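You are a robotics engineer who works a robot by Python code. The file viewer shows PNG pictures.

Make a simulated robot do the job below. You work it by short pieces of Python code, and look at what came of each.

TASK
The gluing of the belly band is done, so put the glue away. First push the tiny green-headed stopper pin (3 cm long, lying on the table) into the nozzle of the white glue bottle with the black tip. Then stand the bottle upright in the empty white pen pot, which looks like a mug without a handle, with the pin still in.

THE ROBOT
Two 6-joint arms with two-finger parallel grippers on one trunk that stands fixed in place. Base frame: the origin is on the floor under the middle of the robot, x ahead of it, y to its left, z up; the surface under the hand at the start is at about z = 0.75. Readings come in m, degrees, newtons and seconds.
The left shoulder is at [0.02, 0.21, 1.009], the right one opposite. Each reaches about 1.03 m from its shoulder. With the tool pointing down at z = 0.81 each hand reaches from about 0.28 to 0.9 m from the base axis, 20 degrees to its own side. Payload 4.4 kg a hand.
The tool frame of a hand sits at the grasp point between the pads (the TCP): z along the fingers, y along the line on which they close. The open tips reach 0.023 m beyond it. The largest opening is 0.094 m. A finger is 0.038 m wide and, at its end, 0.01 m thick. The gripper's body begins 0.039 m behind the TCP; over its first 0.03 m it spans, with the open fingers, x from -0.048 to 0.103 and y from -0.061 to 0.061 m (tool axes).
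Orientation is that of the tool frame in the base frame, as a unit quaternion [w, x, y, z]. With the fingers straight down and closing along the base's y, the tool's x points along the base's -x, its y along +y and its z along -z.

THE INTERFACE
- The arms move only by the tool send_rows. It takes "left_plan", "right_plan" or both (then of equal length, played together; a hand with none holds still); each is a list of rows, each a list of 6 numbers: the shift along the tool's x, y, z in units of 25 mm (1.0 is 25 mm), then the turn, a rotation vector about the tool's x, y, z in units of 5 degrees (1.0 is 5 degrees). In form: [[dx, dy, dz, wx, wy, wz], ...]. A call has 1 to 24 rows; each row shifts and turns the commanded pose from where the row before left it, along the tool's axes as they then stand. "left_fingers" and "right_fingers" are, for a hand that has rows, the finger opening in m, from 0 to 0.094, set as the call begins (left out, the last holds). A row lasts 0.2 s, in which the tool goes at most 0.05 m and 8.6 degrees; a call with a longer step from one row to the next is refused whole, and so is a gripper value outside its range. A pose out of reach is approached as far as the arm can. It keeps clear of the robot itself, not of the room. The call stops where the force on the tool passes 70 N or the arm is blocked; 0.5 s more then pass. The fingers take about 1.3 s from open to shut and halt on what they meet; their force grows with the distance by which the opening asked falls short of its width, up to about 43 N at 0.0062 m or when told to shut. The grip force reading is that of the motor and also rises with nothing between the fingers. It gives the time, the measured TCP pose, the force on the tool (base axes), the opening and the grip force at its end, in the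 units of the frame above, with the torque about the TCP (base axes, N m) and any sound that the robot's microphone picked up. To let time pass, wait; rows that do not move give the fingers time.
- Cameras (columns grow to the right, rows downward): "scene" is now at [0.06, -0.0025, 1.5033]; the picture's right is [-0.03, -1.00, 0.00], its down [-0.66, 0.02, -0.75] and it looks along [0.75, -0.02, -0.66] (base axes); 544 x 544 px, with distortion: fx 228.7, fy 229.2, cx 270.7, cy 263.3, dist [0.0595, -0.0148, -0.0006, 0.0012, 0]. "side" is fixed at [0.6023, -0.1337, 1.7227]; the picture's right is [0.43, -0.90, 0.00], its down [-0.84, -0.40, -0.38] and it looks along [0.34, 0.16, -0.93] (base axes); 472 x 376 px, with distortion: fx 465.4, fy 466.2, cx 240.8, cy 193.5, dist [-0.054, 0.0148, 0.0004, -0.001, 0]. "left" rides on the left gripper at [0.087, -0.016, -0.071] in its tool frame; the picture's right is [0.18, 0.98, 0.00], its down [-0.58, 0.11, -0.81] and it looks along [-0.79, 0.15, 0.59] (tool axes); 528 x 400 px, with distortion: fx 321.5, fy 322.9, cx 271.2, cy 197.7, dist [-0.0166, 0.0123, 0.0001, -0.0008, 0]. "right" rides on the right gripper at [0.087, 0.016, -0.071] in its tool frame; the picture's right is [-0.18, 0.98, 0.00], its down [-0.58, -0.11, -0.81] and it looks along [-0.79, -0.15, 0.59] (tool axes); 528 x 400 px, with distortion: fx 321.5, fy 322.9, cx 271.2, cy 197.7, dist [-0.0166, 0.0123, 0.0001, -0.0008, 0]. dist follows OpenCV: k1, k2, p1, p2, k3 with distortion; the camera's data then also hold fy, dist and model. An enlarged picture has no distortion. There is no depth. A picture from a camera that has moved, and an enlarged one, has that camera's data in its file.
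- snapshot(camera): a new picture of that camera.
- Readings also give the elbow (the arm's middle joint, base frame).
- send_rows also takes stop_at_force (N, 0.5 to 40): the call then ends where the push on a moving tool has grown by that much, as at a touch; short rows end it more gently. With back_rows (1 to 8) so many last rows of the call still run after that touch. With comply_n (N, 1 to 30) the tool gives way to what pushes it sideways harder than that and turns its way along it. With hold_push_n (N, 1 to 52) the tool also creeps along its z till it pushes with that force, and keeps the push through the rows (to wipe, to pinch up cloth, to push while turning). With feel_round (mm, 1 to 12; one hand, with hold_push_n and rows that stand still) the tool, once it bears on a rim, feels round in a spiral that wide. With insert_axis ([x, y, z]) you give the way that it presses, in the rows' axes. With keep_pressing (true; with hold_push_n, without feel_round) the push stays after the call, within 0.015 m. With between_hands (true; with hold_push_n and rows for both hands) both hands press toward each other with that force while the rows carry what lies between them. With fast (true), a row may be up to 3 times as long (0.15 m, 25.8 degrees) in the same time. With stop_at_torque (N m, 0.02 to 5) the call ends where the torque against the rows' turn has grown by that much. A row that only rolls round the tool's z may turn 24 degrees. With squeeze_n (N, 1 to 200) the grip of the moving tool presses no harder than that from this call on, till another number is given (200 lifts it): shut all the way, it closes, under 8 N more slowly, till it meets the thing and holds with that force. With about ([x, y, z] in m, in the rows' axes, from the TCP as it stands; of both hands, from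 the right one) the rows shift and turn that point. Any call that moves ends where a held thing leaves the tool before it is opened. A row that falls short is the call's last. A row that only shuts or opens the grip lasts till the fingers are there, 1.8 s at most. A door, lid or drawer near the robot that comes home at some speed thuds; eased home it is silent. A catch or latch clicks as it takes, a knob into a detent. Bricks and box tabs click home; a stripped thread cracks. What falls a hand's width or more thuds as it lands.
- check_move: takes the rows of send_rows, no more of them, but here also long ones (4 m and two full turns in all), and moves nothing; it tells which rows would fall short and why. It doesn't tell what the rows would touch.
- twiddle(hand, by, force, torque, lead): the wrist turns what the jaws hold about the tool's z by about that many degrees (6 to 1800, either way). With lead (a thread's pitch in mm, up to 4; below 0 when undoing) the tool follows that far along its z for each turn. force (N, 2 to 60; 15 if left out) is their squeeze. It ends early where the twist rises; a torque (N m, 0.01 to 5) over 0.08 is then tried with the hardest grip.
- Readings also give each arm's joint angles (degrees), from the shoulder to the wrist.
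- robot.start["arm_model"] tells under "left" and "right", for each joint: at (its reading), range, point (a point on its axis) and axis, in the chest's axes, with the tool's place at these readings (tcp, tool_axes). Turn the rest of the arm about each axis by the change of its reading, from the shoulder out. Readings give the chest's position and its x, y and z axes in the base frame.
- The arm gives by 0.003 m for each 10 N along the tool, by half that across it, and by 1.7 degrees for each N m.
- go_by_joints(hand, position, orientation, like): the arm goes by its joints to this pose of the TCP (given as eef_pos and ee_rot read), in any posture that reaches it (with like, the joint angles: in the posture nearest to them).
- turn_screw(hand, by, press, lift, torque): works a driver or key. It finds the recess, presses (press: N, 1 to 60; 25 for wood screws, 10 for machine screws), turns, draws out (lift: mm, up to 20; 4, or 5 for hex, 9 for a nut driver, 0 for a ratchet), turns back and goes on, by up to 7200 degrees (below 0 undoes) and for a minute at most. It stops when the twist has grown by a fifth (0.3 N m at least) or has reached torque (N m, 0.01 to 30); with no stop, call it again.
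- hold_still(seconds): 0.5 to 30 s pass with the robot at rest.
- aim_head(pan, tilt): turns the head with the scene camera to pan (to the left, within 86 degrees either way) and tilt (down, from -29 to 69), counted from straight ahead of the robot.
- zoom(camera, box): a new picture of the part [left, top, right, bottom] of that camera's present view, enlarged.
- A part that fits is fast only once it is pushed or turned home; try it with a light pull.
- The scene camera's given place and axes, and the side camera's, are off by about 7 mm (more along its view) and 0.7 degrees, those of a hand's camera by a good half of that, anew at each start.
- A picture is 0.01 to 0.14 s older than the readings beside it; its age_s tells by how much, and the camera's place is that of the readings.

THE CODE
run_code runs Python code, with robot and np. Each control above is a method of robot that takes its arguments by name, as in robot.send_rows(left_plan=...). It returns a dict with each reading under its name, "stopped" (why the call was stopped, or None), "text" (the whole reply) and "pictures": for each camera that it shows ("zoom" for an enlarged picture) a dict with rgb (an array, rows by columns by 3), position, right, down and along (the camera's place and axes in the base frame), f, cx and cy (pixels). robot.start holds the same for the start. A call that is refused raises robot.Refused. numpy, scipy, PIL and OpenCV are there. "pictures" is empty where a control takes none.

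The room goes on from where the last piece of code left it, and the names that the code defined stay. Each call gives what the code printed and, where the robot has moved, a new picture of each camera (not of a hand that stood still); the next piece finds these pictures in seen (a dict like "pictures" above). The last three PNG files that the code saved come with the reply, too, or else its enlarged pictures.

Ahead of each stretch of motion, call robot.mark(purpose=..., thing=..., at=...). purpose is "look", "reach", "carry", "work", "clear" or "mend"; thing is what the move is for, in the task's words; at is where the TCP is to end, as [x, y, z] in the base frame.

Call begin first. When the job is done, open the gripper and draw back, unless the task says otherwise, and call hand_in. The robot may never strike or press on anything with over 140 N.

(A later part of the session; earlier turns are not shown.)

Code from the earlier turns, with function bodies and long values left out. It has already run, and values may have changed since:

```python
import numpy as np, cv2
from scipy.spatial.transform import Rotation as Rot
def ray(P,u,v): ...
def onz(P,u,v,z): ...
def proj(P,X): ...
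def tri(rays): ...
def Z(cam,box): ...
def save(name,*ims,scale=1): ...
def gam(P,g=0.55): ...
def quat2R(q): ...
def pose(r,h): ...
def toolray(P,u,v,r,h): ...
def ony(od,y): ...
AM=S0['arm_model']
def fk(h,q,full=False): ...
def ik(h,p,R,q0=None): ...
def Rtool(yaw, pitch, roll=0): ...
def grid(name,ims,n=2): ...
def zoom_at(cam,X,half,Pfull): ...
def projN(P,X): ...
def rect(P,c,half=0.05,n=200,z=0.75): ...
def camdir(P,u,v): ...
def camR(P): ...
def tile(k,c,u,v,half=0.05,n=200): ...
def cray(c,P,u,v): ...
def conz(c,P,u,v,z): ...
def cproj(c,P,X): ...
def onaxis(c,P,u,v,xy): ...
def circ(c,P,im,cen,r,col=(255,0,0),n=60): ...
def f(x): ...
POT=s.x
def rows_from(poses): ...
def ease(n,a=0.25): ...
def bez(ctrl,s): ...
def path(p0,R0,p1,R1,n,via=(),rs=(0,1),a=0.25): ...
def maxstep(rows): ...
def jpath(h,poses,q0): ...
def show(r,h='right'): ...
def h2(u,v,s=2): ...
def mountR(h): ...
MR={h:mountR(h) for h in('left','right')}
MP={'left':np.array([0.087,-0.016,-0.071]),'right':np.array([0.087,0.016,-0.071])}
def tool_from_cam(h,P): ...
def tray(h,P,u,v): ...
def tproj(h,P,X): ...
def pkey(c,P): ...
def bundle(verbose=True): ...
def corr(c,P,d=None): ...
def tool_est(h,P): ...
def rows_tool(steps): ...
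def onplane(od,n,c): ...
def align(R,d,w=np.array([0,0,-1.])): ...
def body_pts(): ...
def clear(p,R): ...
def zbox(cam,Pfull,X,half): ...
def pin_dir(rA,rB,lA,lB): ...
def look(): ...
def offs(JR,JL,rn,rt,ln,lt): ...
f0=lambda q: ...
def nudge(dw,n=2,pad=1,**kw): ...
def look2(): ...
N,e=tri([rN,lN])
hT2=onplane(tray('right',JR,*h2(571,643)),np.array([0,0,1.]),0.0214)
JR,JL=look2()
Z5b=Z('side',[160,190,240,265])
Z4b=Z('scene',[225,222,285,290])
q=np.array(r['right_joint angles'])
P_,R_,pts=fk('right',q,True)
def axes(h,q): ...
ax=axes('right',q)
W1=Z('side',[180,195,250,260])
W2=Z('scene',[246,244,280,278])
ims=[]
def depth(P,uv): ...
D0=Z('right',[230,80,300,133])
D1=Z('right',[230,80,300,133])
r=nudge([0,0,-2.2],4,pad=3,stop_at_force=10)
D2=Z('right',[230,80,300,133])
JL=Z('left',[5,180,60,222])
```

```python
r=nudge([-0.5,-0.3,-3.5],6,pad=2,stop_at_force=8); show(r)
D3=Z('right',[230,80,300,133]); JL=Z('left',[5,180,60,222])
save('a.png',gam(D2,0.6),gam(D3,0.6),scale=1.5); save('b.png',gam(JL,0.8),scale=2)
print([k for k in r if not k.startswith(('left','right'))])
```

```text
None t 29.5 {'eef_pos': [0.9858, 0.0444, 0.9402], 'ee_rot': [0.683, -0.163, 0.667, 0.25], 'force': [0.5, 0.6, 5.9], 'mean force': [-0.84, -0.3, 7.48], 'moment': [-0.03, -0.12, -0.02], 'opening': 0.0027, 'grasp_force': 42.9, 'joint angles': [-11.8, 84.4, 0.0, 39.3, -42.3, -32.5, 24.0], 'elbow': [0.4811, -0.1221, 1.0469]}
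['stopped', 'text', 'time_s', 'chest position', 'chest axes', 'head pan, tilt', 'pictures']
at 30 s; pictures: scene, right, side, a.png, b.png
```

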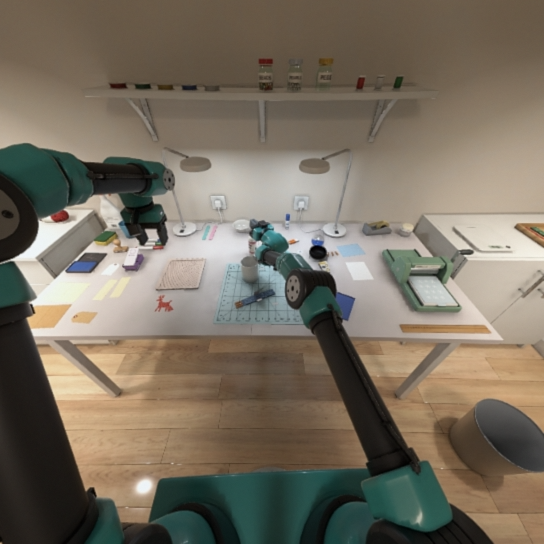

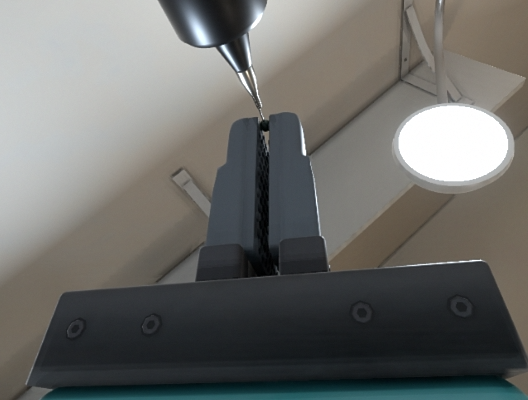

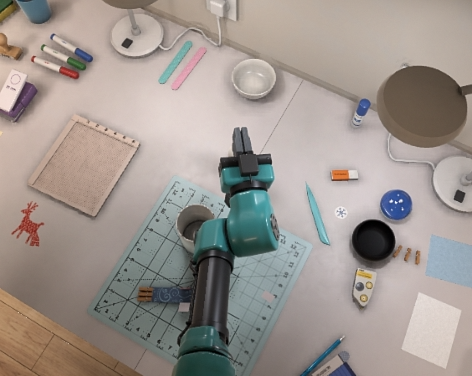

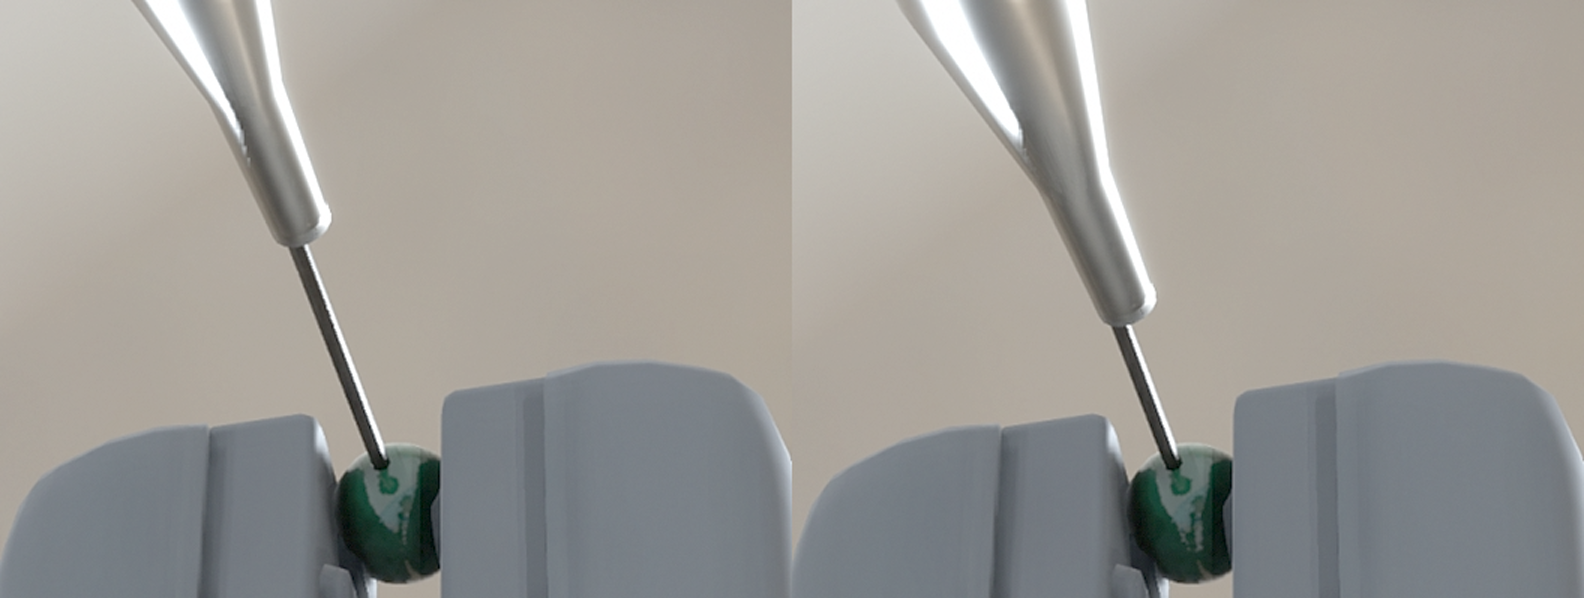

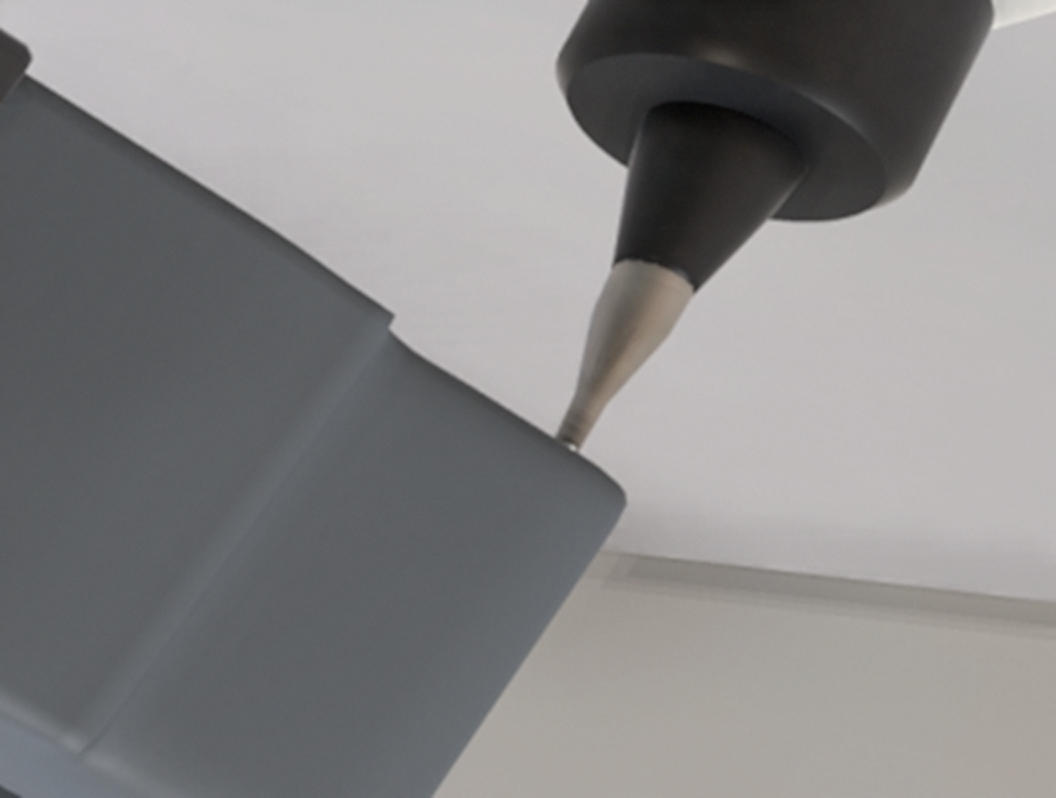

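```python
Nn,e=tri([cray('right',D3,*h2(335,310,1.5)),cray('left',JL,*h2(567,449))]); print(Nn,(Nn-N)*1000,e)
n=onplane(tray('right',D3,*h2(335,310,1.5)),np.array([0,0,1.]),0.021); print('left to go',np.linalg.norm(n-hT2)*1000-2.1)
r=nudge([-0.4,-1.0,-5.0],8,pad=2,stop_at_force=10); show(r)
D4=Z('right',[230,80,300,133]); JL=Z('left',[5,180,60,222])
save('a.png',gam(D3,0.6),gam(D4,0.6),scale=1.5); save('b.png',gam(JL,0.8),scale=2)
print([k for k in r if not k.startswith(('left','right'))])
```

```text
[1.0024 0.0573 0.9173] [ 0.7574  1.6426 -0.1784] [np.float64(0.0005677169678234042), np.float64(0.0005677169678234314)]
left to go 6.222911591340274
None t 31.8 {'eef_pos': [0.9863, 0.042, 0.935], 'ee_rot': [0.682, -0.163, 0.667, 0.251], 'force': [0.2, 0.3, 4.7], 'mean force': [-0.03, 0.12, 4.31], 'moment': [-0.01, -0.08, -0.01], 'opening': 0.0027, 'grasp_force': 43.1, 'joint angles': [-11.6, 84.6, 0.0, 39.5, -42.1, -32.8, 23.8], 'elbow': [0.4797, -0.1217, 1.0447]}
['stopped', 'text', 'time_s', 'chest position', 'chest axes', 'head pan, tilt', 'heard', 'pictures']
at 32 s; pictures: scene, right, side, a.png, b.png
```

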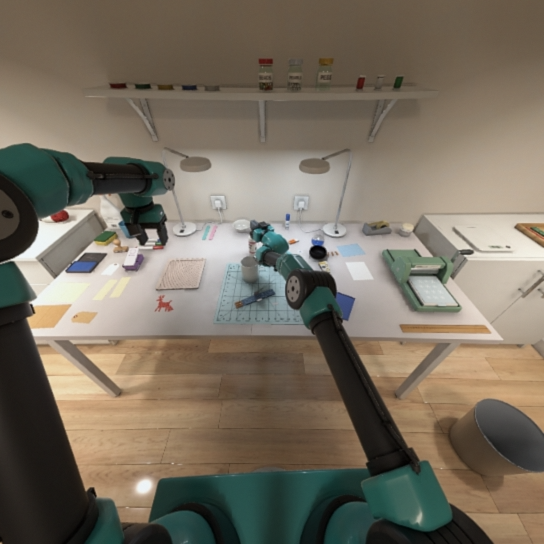

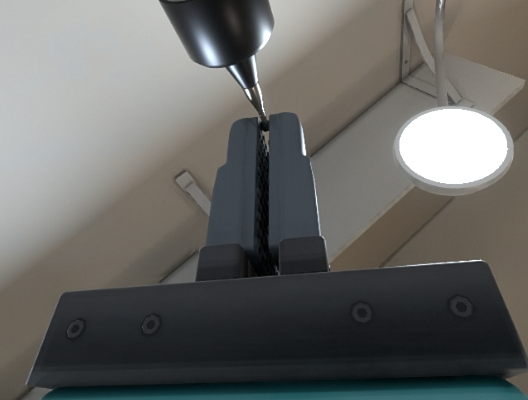

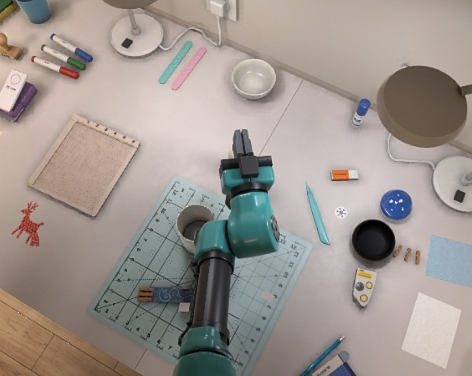

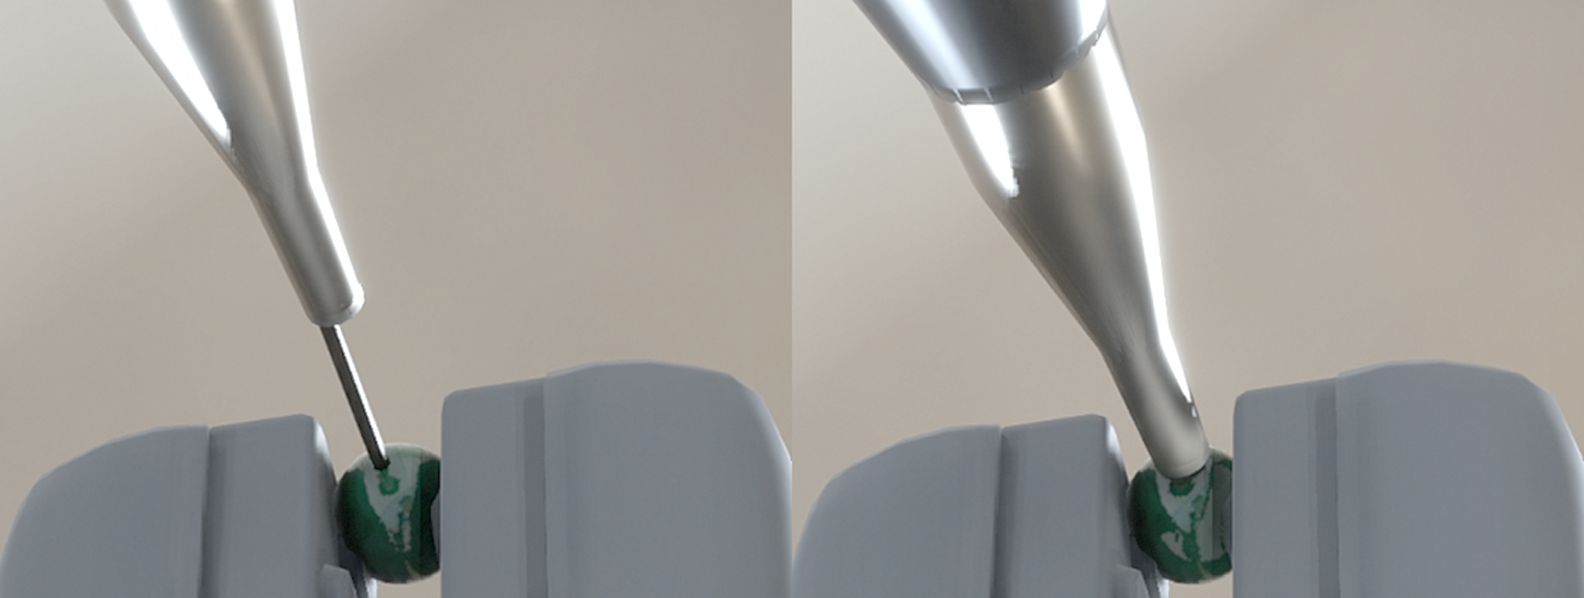

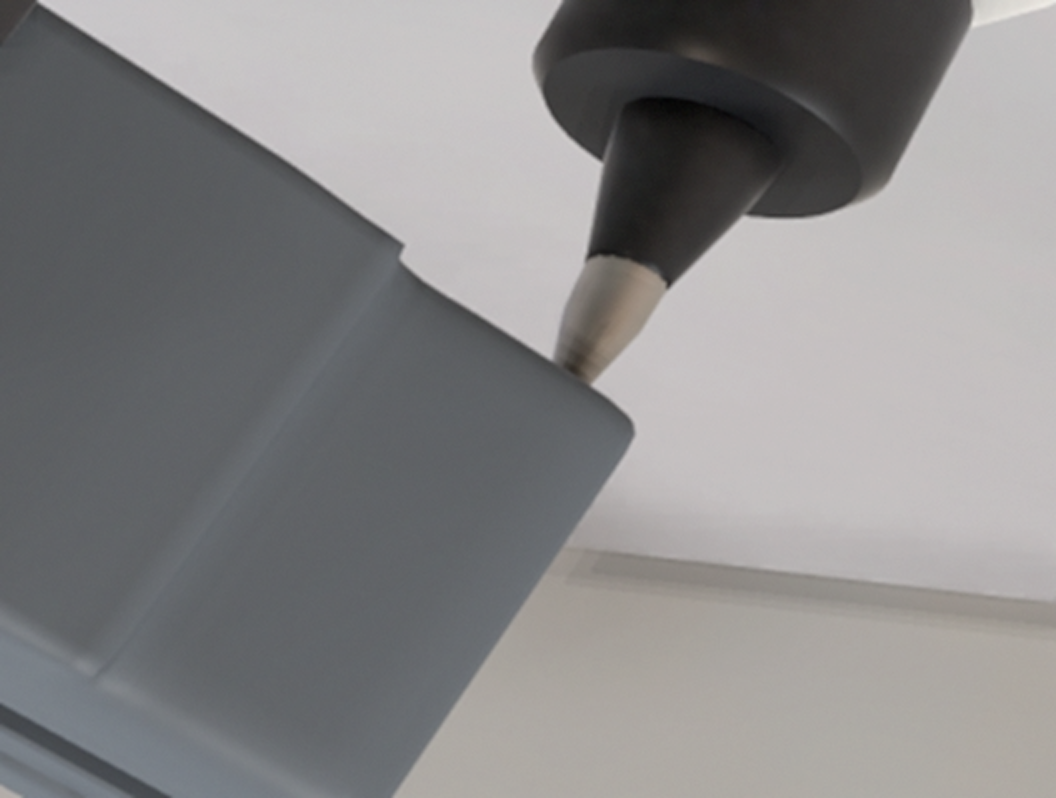

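```python
print(r['heard'])
D5=Z('right',[250,108,280,131]); save('a.png',gam(D5,0.55),scale=2)
print(tool_from_cam('right',D5)[0])
rP=r
```

```text
snap
[0.9857 0.0428 0.9335]
at 32 s; pictures: a.png
```

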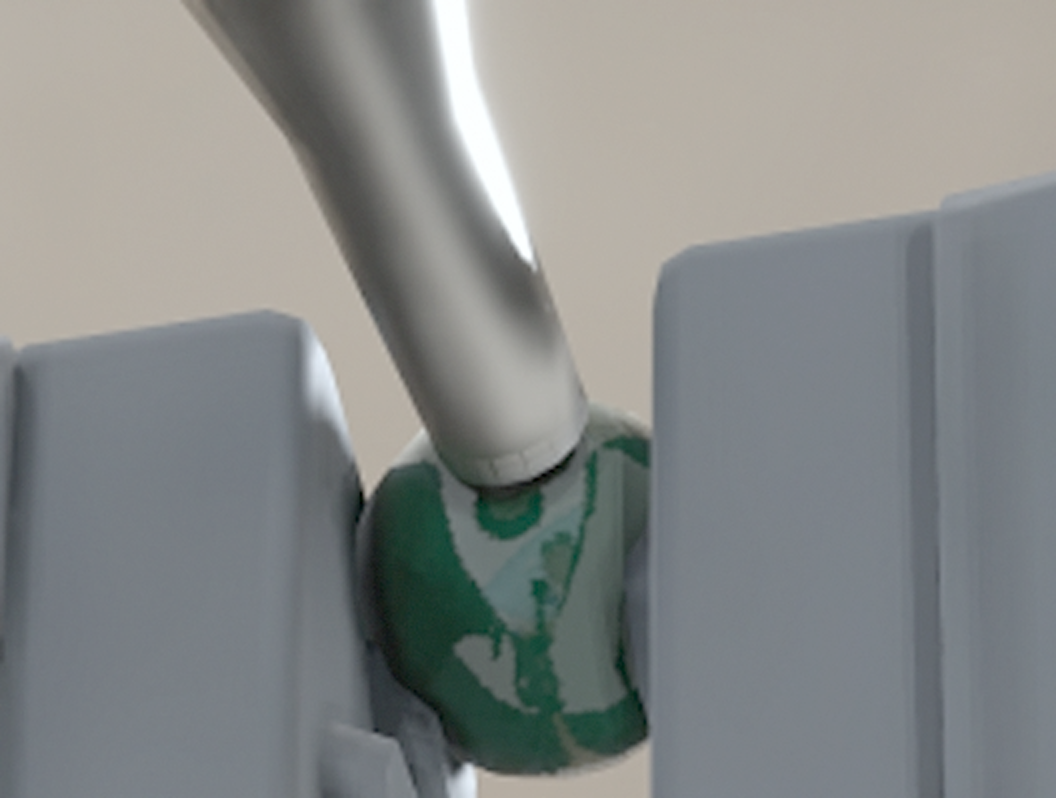

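```python
def ring(c,a,r,n=16):
    a=a/np.linalg.norm(a); u=np.cross(a,[0.3,0.5,0.8]); u/=np.linalg.norm(u); v=np.cross(a,u)
    t=np.linspace(0,2*np.pi,n,endpoint=False); return c+r*(np.cos(t)[:,None]*u+np.sin(t)[:,None]*v)
def box(c,R,h):
    g=np.array(np.meshgrid([-1,0,1],[-1,0,1],[-1,0,1])).reshape(3,-1).T; return c+(g*h)@R.T
def arm_pts(h,q,pR=None):
    P,R,pts=fk(h,q,True); ax=axes(h,q); W=pts[5]; a=ax[5]*(1 if h=='right' else -1); fa=ax[4]*(1 if h=='right' else -1)
    if pR is not None: W=W+(pR[0]-P); P,R=pR
    out={}
    out['housing']=np.vstack([ring(W+a*t,a,r,24) for t,r in ((0.047,0.046),(0.07,0.046),(0.092,0.044),(0.104,0.032),(0.112,0.028))])
    out['motor']=np.vstack([ring(W+a*t,a,0.053) for t in (-0.05,-0.02,0.01,0.04)])
    out['fore']=np.vstack([ring(W+a*0.07-fa*s,fa,0.036) for s in (0.05,0.08,0.11,0.14)])
    out['cam']=P+box(MP[h]-MR[h][:,2]*0.012,MR[h],np.array([0.018,0.018,0.016]))@R.T
    out['bracket']=P+np.array([[x,MP[h][1]+y,z] for x,z in((0.04,-0.112),(0.07,-0.112),(0.095,-0.105)) for y in(-0.012,0.012)])@R.T
    out['body']=P+np.vstack([box(np.array([0,0,-0.05]),np.eye(3),np.array([0.022,0.061,0.011])),box(np.array([0,0,-0.08]),np.eye(3),np.array([0.033,0.055,0.02]))])@R.T
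    return out
q=np.array(rP['right_joint angles']); M=arm_pts('right',q,pose(rP,'right'))
W1=Z('side',[170,110,310,290]); W2=Z('scene',[238,212,302,280]); W3=Z('left',[0,60,100,135])
ims=[]
for c,P in (('side',W1),('scene',W2),('left',W3)):
    im=cv2.resize(gam(P,0.7),None,fx=2,fy=2,interpolation=cv2.INTER_CUBIC)
    for k,col in zip(M,[(255,0,0),(255,255,0),(0,0,255),(255,0,255),(0,255,0),(255,128,0)]):
        for X in M[k]:
            u,v=cproj(c,P,X)*2; cv2.circle(im,(int(u),int(v)),2,col,-1)
    ims.append(im)
for n,i in zip('abc',ims): save(n+'.png',i)
def potdist(W):
    r=np.linalg.norm(W[:,:2]-POT[:2],axis=1)-0.04; h=W[:,2]-0.85
    return np.where((r>0)&(h>0),np.hypot(r,h),np.maximum(r,h)).min()
print({k:round(potdist(v),3) for k,v in M.items()})
CAPC=np.array([1.002,0.0556,0.8785])
def cap_pose(yaw,pit,c=CAPC,fw=0.012,up=0.010):
    R=Rtool(yaw,pit); f=np.array([np.cos(np.radians(yaw)),np.sin(np.radians(yaw)),0])
    return c-f*fw+[0,0,up],R
for yaw in (20,24,28,32,36,40):
    for pit in (5,10,15,20,25):
        p,R=cap_pose(yaw,pit); q2,e=ik('right',p,R,q); M=arm_pts('right',q2)
        print(yaw,pit,np.round(q2[[0,1,3,4,5,6]]),round(e,1),{k:round(float(potdist(v)),3) for k,v in M.items() if k in('housing','cam','bracket','motor')},round(min(v[:,2].min() for v in M.values()),3))
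```

```text
{'housing': np.float64(0.013), 'motor': np.float64(0.051), 'fore': np.float64(0.087), 'cam': np.float64(0.024), 'bracket': np.float64(0.031), 'body': np.float64(0.054)}
20 5 [-16.  89.  30.  -5. -17. -15.] 0.0 {'housing': 0.021, 'motor': 0.01, 'cam': 0.01, 'bracket': 0.01} 0.772
20 10 [-16.  88.  27.   3.  -9. -22.] 0.0 {'housing': 0.044, 'motor': 0.025, 'cam': 0.005, 'bracket': 0.007} 0.78
20 15 [-16.  88.  25.  12.  -2. -32.] 6.1 {'housing': 0.066, 'motor': 0.036, 'cam': 0.002, 'bracket': 0.007} 0.787
20 20 [-17.  99.   2. -16.  15.  -3.] 1.4 {'housing': 0.056, 'motor': 0.049, 'cam': -0.002, 'bracket': 0.004} 0.798
20 25 [-17.  96.   7. -20.  18.   1.] 0.0 {'housing': 0.066, 'motor': 0.06, 'cam': -0.005, 'bracket': 0.002} 0.808
24 5 [-15.  88.  33. -20. -19.  -2.] 0.0 {'housing': 0.01, 'motor': 0.004, 'cam': 0.014, 'bracket': 0.017} 0.772
24 10 [-15.  87.  33. -19. -13.  -2.] 0.0 {'housing': 0.025, 'motor': 0.019, 'cam': 0.01, 'bracket': 0.015} 0.78
24 15 [-15.  87.  31. -20.  -6.  -1.] 0.0 {'housing': 0.039, 'motor': 0.033, 'cam': 0.007, 'bracket': 0.013} 0.789
24 20 [-15.  87.  31. -28.  -1.   7.] 0.0 {'housing': 0.044, 'motor': 0.044, 'cam': 0.005, 'bracket': 0.012} 0.798
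24 25 [-13.  86.  36. -68.  -0.  46.] 0.0 {'housing': 0.019, 'motor': 0.059, 'cam': 0.004, 'bracket': 0.011} 0.808
28 5 [-13.  88.  34. -33. -21.  10.] 0.0 {'housing': -0.004, 'motor': 0.018, 'cam': 0.02, 'bracket': 0.024} 0.772
28 10 [-13.  87.  35. -36. -16.  13.] 0.0 {'housing': 0.006, 'motor': 0.026, 'cam': 0.017, 'bracket': 0.023} 0.78
28 15 [-13.  86.  36. -43. -11.  20.] 0.0 {'housing': 0.014, 'motor': 0.038, 'cam': 0.015, 'bracket': 0.022} 0.789
28 20 [-13.  86.  36. -58.  -7.  35.] 0.0 {'housing': 0.016, 'motor': 0.052, 'cam': 0.014, 'bracket': 0.022} 0.798
28 25 [  -8.   88.   29. -128.  -11.  102.] 0.0 {'housing': 0.046, 'motor': 0.06, 'cam': 0.013, 'bracket': 0.021} 0.808
32 5 [-12.  89.  34. -46. -24.  21.] 0.0 {'housing': -0.009, 'motor': 0.033, 'cam': 0.027, 'bracket': 0.033} 0.772
32 10 [-12.  87.  36. -51. -19.  26.] 0.0 {'housing': -0.001, 'motor': 0.041, 'cam': 0.025, 'bracket': 0.032} 0.78
32 15 [-11.  87.  36. -61. -15.  35.] 0.0 {'housing': 0.004, 'motor': 0.051, 'cam': 0.024, 'bracket': 0.032} 0.789
32 20 [-10.  86.  36. -81. -12.  55.] 0.0 {'housing': 0.012, 'motor': 0.062, 'cam': 0.023, 'bracket': 0.031} 0.798
32 25 [  -7.   90.   23. -133.  -17.  105.] 2.1 {'housing': 0.058, 'motor': 0.063, 'cam': 0.021, 'bracket': 0.031} 0.807
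36 5 [-10.  90.  32. -59. -26.  32.] 0.0 {'housing': -0.007, 'motor': 0.045, 'cam': 0.035, 'bracket': 0.041} 0.772
36 10 [-10.  89.  33. -66. -22.  39.] 0.0 {'housing': 0.0, 'motor': 0.052, 'cam': 0.034, 'bracket': 0.041} 0.78
36 15 [ -9.  88.  33. -78. -19.  51.] 0.0 {'housing': 0.012, 'motor': 0.06, 'cam': 0.032, 'bracket': 0.041} 0.789
36 20 [  -7.   90.   27. -107.  -18.   78.] 0.0 {'housing': 0.034, 'motor': 0.062, 'cam': 0.031, 'bracket': 0.042} 0.798
36 25 [  -6.   90.   23. -129.  -21.  100.] 5.7 {'housing': 0.063, 'motor': 0.068, 'cam': 0.027, 'bracket': 0.04} 0.807
40 5 [ -8.  95.  21. -78. -28.  51.] 0.1 {'housing': 0.01, 'motor': 0.049, 'cam': 0.043, 'bracket': 0.05} 0.772
40 10 [ -8.  93.  24. -86. -26.  57.] 0.0 {'housing': 0.018, 'motor': 0.056, 'cam': 0.041, 'bracket': 0.051} 0.78
40 15 [  -7.   93.   23. -100.  -24.   71.] 1.3 {'housing': 0.034, 'motor': 0.06, 'cam': 0.039, 'bracket': 0.05} 0.789
40 20 [  -6.   91.   23. -113.  -23.   83.] 4.8 {'housing': 0.051, 'motor': 0.066, 'cam': 0.036, 'bracket': 0.049} 0.797
40 25 [  -6.   90.   22. -127.  -24.   96.] 10.1 {'housing': 0.069, 'motor': 0.072, 'cam': 0.033, 'bracket': 0.048} 0.806
at 32 s; pictures: a.png, b.png, c.png
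```

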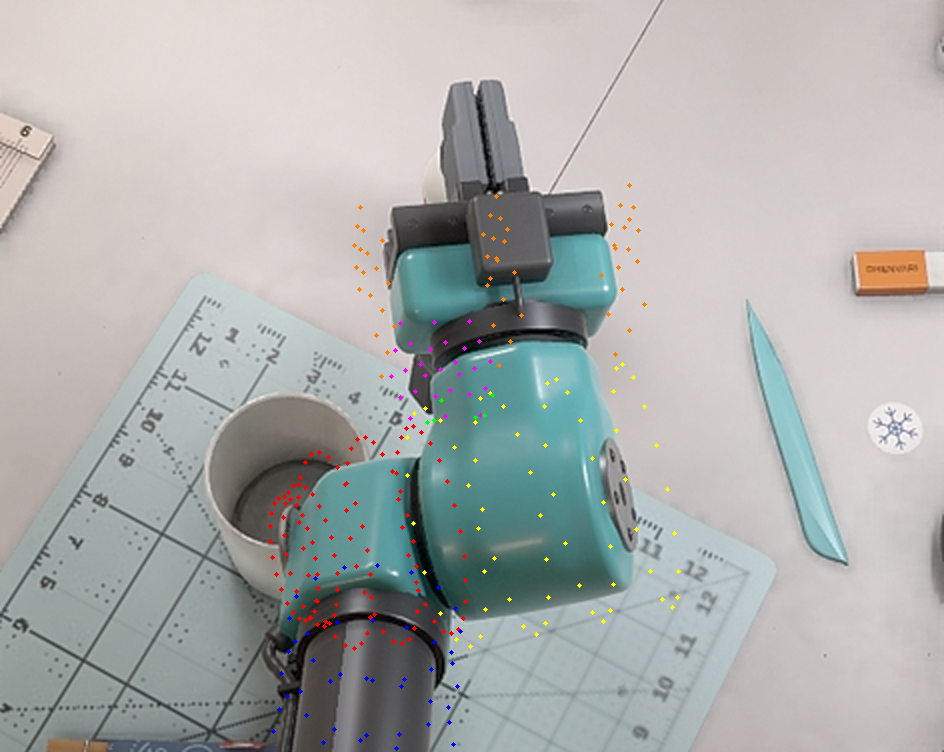

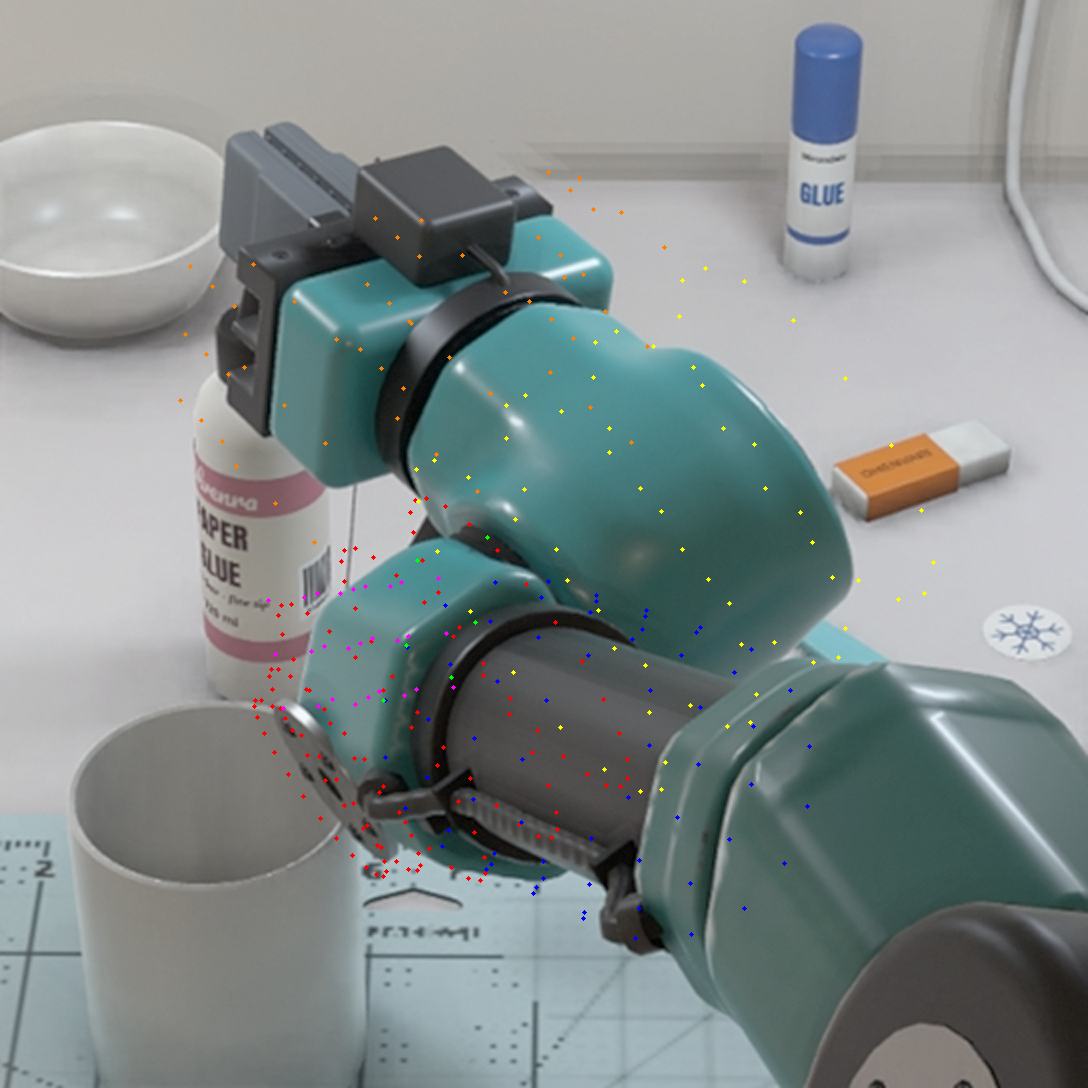

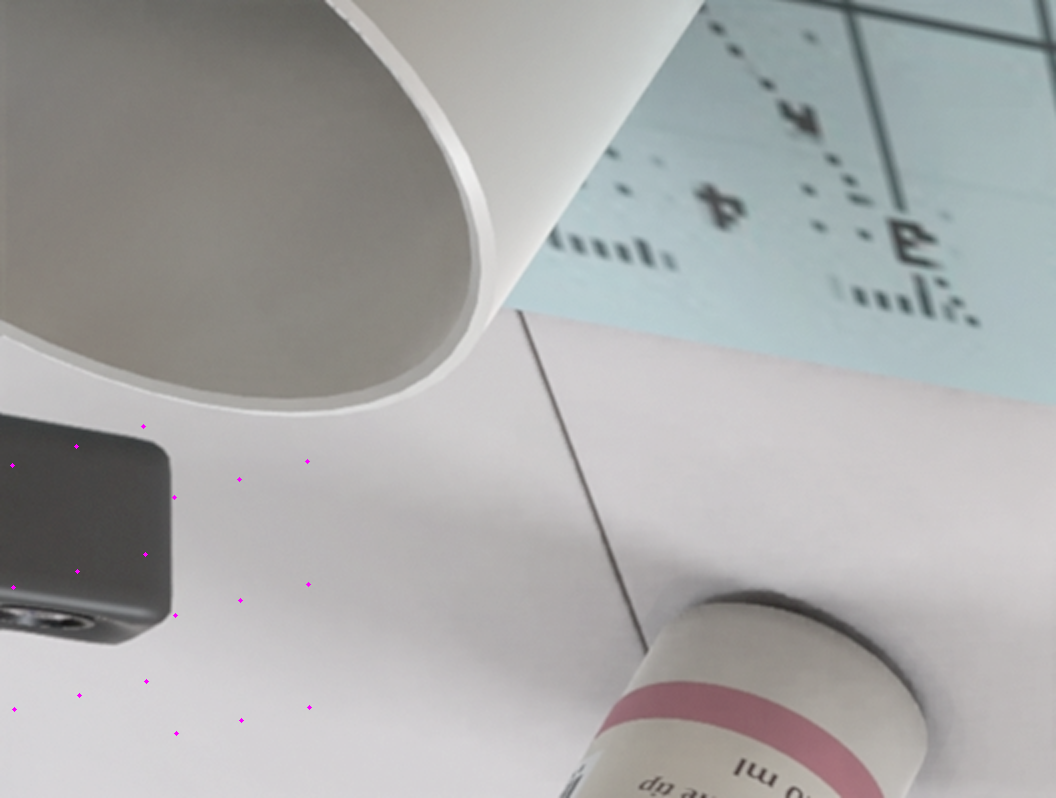

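```python
robot.mark(purpose='work',thing='stopper pin, light pull to check the fit',at=[0.986,0.042,0.937])
JL0=JL
r=nudge([0,0,3.2],3,pad=3); show(r); print(r.get('heard'))
D6=Z('right',[250,108,280,131]); JL=Z('left',[5,180,60,222])
save('a.png',gam(D5,0.55),gam(D6,0.55),scale=1.5); save('b.png',gam(JL0,0.8),gam(JL,0.8),scale=1.5)
```

```text
None t 33.0 {'eef_pos': [0.9855, 0.0423, 0.9367], 'ee_rot': [0.68, -0.163, 0.669, 0.25], 'force': [0.4, 0.3, -1.3], 'mean force': [-0.02, 0.07, -1.37], 'moment': [-0.03, 0.01, 0.01], 'opening': 0.0027, 'grasp_force': 42.9, 'joint angles': [-11.7, 84.3, 0.0, 39.9, -42.1, -32.6, 23.8], 'elbow': [0.4826, -0.1217, 1.0476]}
None
at 33 s; pictures: scene, side, a.png, b.png
```

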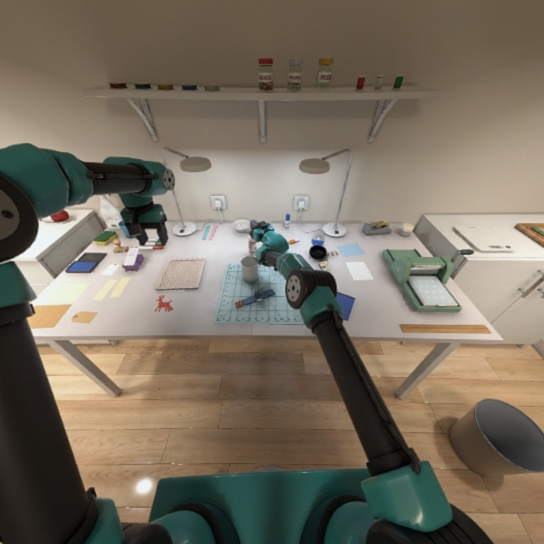

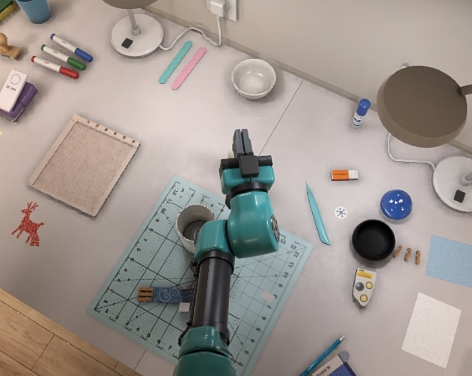

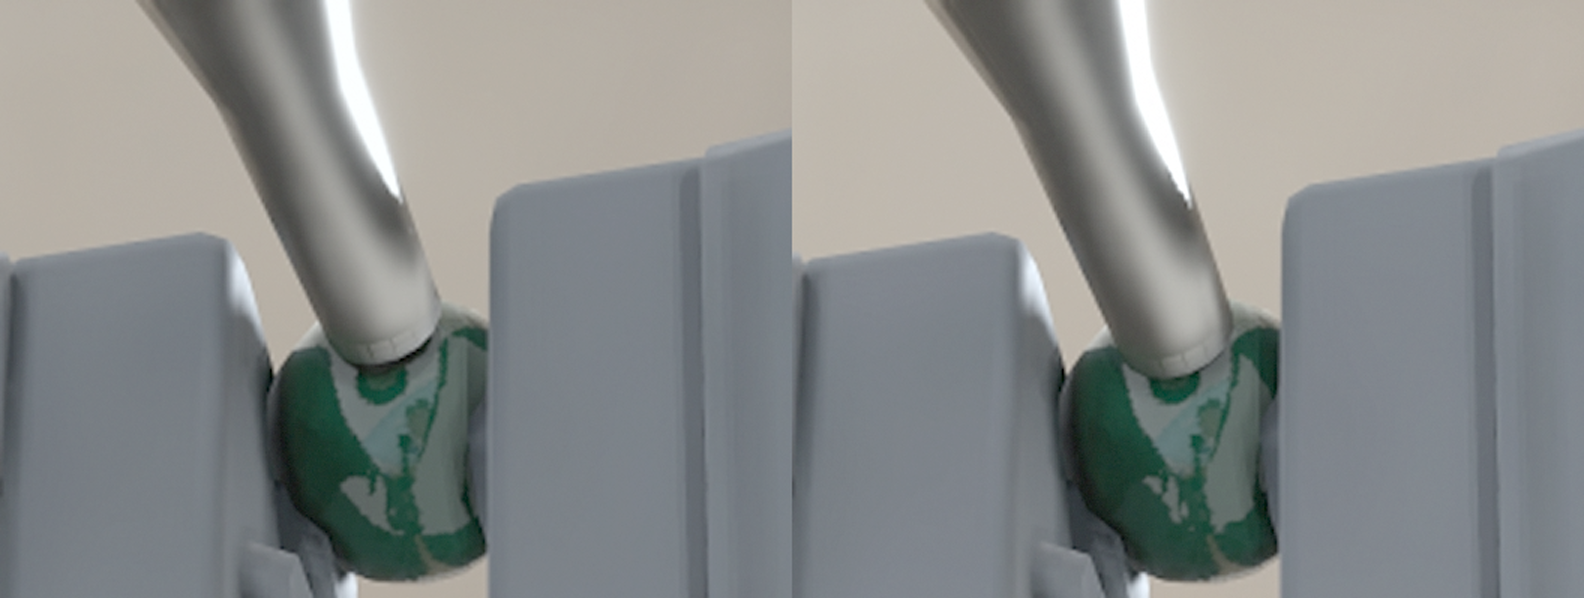

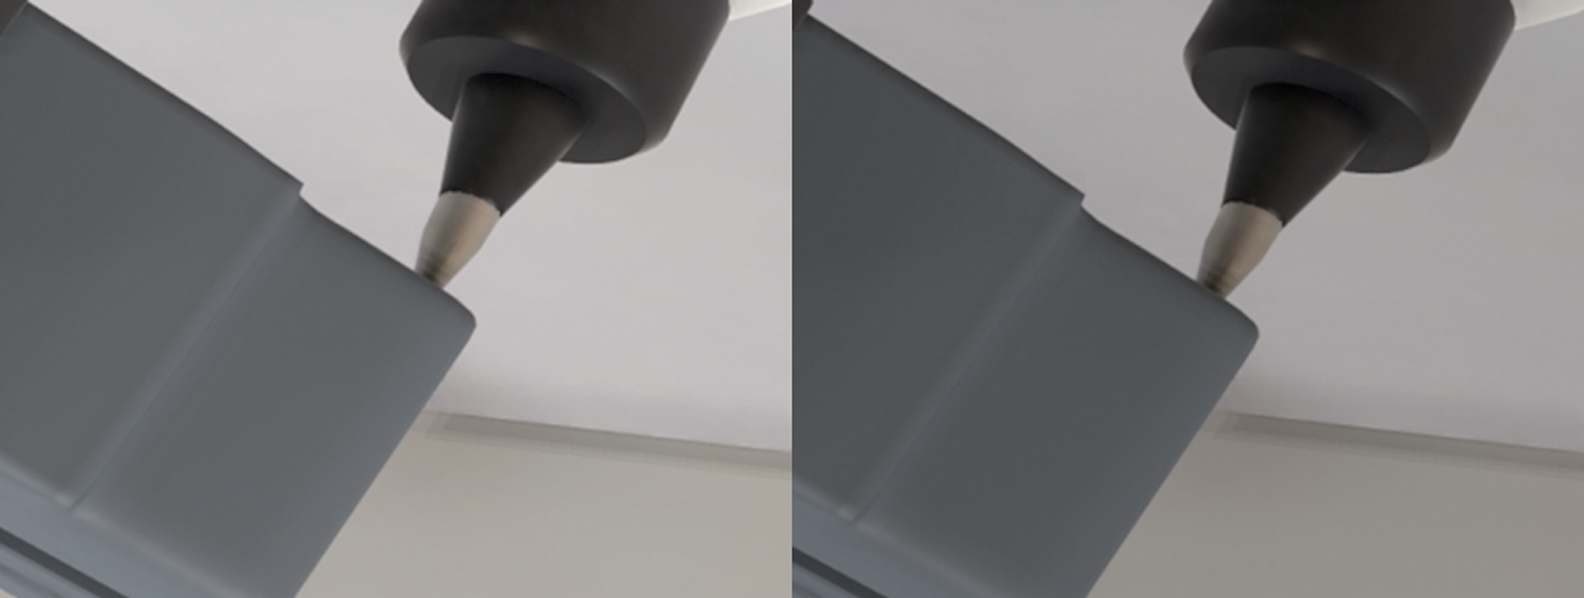

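```python
r=nudge([0,0,-2.3],2,pad=2); show(r)
rD=r
JL=Z('left',[10,140,110,216]); JRb=Z('right',[150,0,330,136])
im=cv2.resize(gam(JL,0.7),None,fx=2,fy=2,interpolation=cv2.INTER_CUBIC)
BX=np.array([1.0018,0.0557])
for z,rad in ((0.888,0.0105),(0.886,0.012),(0.869,0.012),(0.851,0.0205),(0.861,0.016)):
    for X in ring(np.r_[BX,z],np.array([0,0,1.]),rad,30):
        u,v=cproj('left',JL,X)*2; cv2.circle(im,(int(u),int(v)),2,(255,0,0),-1)
save('a.png',im)
pD,RD=pose(rD,'right'); pc,Rc=tool_from_cam('right',JRb); pD=(pD+pc)/2; RD=Rot.from_matrix([RD,Rc]).mean().as_matrix()
hw=pD+RD@hT2; print('head in base',hw)
pG,RG=cap_pose(25,12,np.r_[hw[:2],hw[2]-0.0021-0.039],fw=0.010,up=0.0135); print(pG)
Cp=path(pD,RD,pG,RG,10,via=[pD*0.5+pG*0.5+[0,0,0.012]],rs=(0,0.85),a=0.35)
qs=jpath('right',Cp,rD['right_joint angles'])
for (p,R),q in zip(Cp,qs):
    M=arm_pts('right',q[:7]); print(np.round(q),{k:round(float(potdist(v)),3) for k,v in M.items() if k in('housing','cam','bracket','motor')},R.T@(hw-p),R.T@(hw-[0,0,0.034]-p))
print(robot.check_move(right_plan=rows_from(Cp))['text'])
```

```text
None t 33.9 {'eef_pos': [0.9853, 0.0413, 0.9339], 'ee_rot': [0.681, -0.163, 0.669, 0.25], 'force': [0.5, -0.6, -0.8], 'mean force': [-0.31, 0.13, -0.28], 'moment': [-0.01, -0.02, 0.03], 'opening': 0.0027, 'grasp_force': 43.3, 'joint angles': [-11.6, 84.4, 0.0, 39.8, -42.1, -32.7, 23.7], 'elbow': [0.4787, -0.1231, 1.0435]}
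head in base [1.0026 0.0559 0.9204]
[0.9935 0.0517 0.8928]
[-12.  84.   0.  40. -42. -33.  23.   0.] {'housing': 0.013, 'motor': 0.05, 'cam': 0.023, 'bracket': 0.03} [0.0152 0.0001 0.0214] [ 0.049  -0.0037  0.0196]
[-12.  84.   0.  40. -41. -32.  23.   0.] {'housing': 0.014, 'motor': 0.05, 'cam': 0.023, 'bracket': 0.029} [0.0145 0.0002 0.0212] [ 0.0482 -0.0034  0.0197]
[-12.  84.   0.  41. -40. -30.  21.   0.] {'housing': 0.017, 'motor': 0.048, 'cam': 0.022, 'bracket': 0.028} [0.0121 0.0006 0.0205] [ 0.046  -0.0028  0.02  ]
[-13.  84.   0.  40. -39. -27.  19.   0.] {'housing': 0.02, 'motor': 0.047, 'cam': 0.02, 'bracket': 0.027} [0.0083 0.0011 0.0194] [ 0.0421 -0.0018  0.0201]
[-13.  84.   0.  40. -37. -24.  17.   0.] {'housing': 0.024, 'motor': 0.045, 'cam': 0.018, 'bracket': 0.025} [0.0033 0.0015 0.0178] [ 0.0372 -0.0009  0.02  ]
[-14.  84.   0.  39. -34. -21.  14.   0.] {'housing': 0.028, 'motor': 0.043, 'cam': 0.017, 'bracket': 0.023} [-0.0024  0.0016  0.0158] [ 0.0314 -0.0001  0.0193]
[-14.  84.   0.  38. -31. -17.  11.   0.] {'housing': 0.032, 'motor': 0.039, 'cam': 0.015, 'bracket': 0.021} [-0.0087  0.0016  0.0132] [0.0249 0.0005 0.0181]
[-15.  85.   0.  35. -28. -13.   7.   0.] {'housing': 0.036, 'motor': 0.037, 'cam': 0.013, 'bracket': 0.019} [-0.0157  0.0012  0.01  ] [0.0177 0.0008 0.0163]
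[-15.  86.   0.  33. -25. -11.   4.   0.] {'housing': 0.036, 'motor': 0.034, 'cam': 0.012, 'bracket': 0.018} [-0.0224  0.0006  0.0068] [0.0108 0.0006 0.0139]
[-15.  87.   0.  32. -26. -11.   5.   0.] {'housing': 0.03, 'motor': 0.028, 'cam': 0.012, 'bracket': 0.017} [-0.0273  0.0002  0.0048] [0.006  0.0002 0.0119]
[-15.  87.   0.  32. -26. -11.   5.   0.] {'housing': 0.028, 'motor': 0.026, 'cam': 0.012, 'bracket': 0.017} [-0.0291 -0.      0.004 ] [ 0.0042 -0.      0.0111]
every row is in reach
at 34 s; pictures: scene, side, a.png
```

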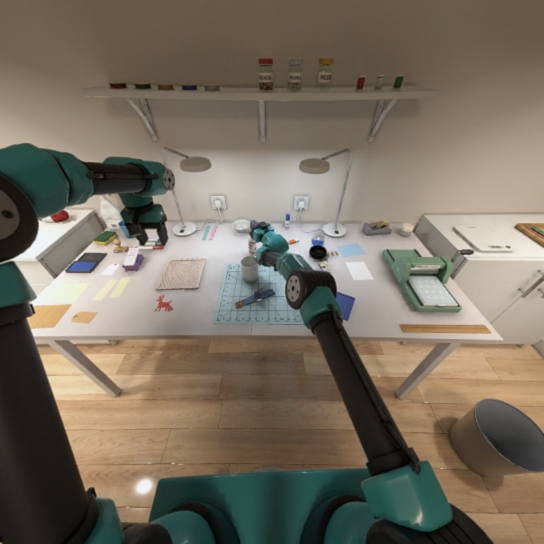

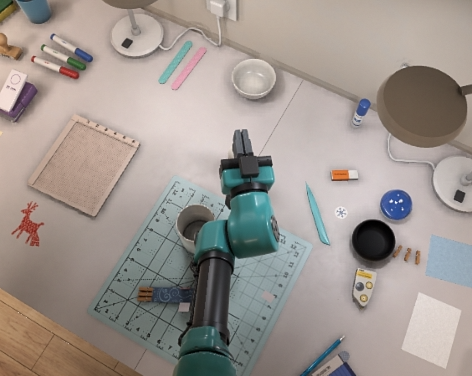

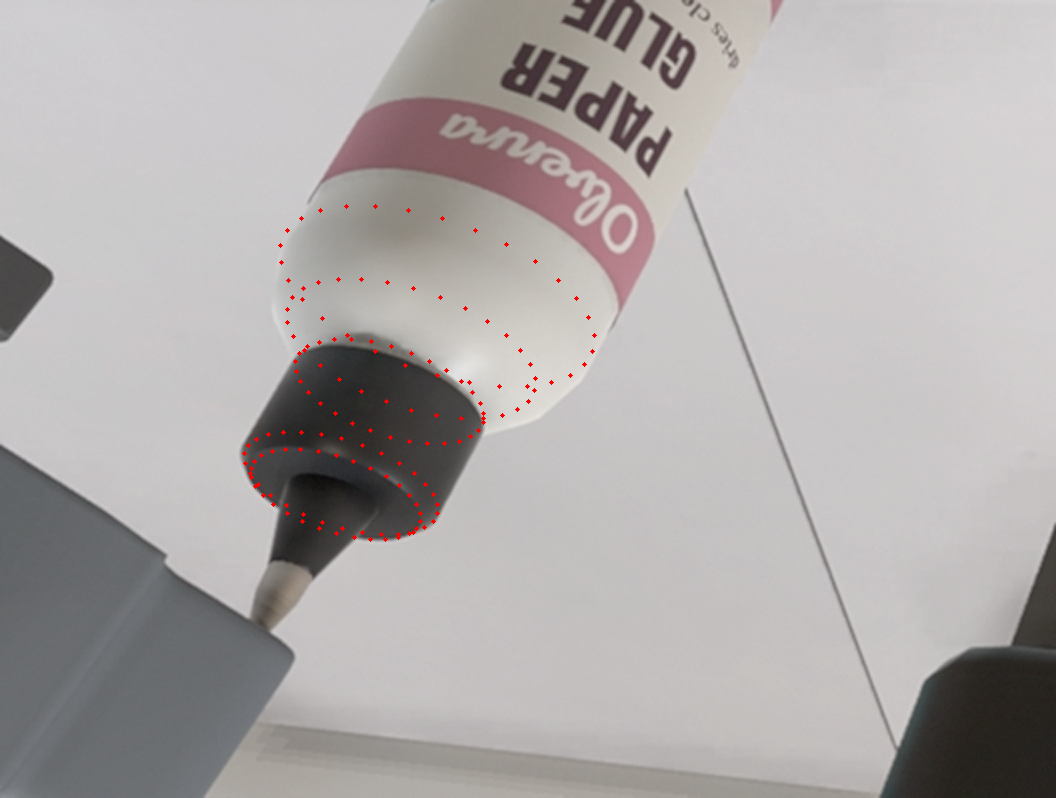

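```python
robot.mark(purpose='reach',thing='white glue bottle, by its cap',at=[float(x) for x in pG])
r=robot.send_rows(right_plan=[[0]*6]*2+rows_from(Cp),right_fingers=0.042,stop_at_force=6); show(r); print(r.get('heard'),pG)
rG=r
JL=Z('left',[0,140,100,226]); JRb=Z('right',[150,40,390,280]); Z5b=Z('side',[160,110,300,265])
save('a.png',gam(JL,0.7),scale=2); save('b.png',gam(JRb,0.6),scale=2); save('c.png',Z5b,scale=2)
```

```text
None t 37.5 {'eef_pos': [0.9932, 0.0506, 0.8908], 'ee_rot': [0.614, -0.169, 0.759, 0.137], 'force': [-0.4, -1.0, -0.1], 'moment': [-0.02, -0.02, 0.05], 'opening': 0.0427, 'grasp_force': 0.0, 'joint angles': [-14.6, 87.7, 0.0, 31.7, -27.5, -10.8, 6.1], 'elbow': [0.4746, -0.0895, 1.0283]}
None [0.9935 0.0517 0.8928]
at 37 s; pictures: scene, right, side, a.png, b.png, c.png
```

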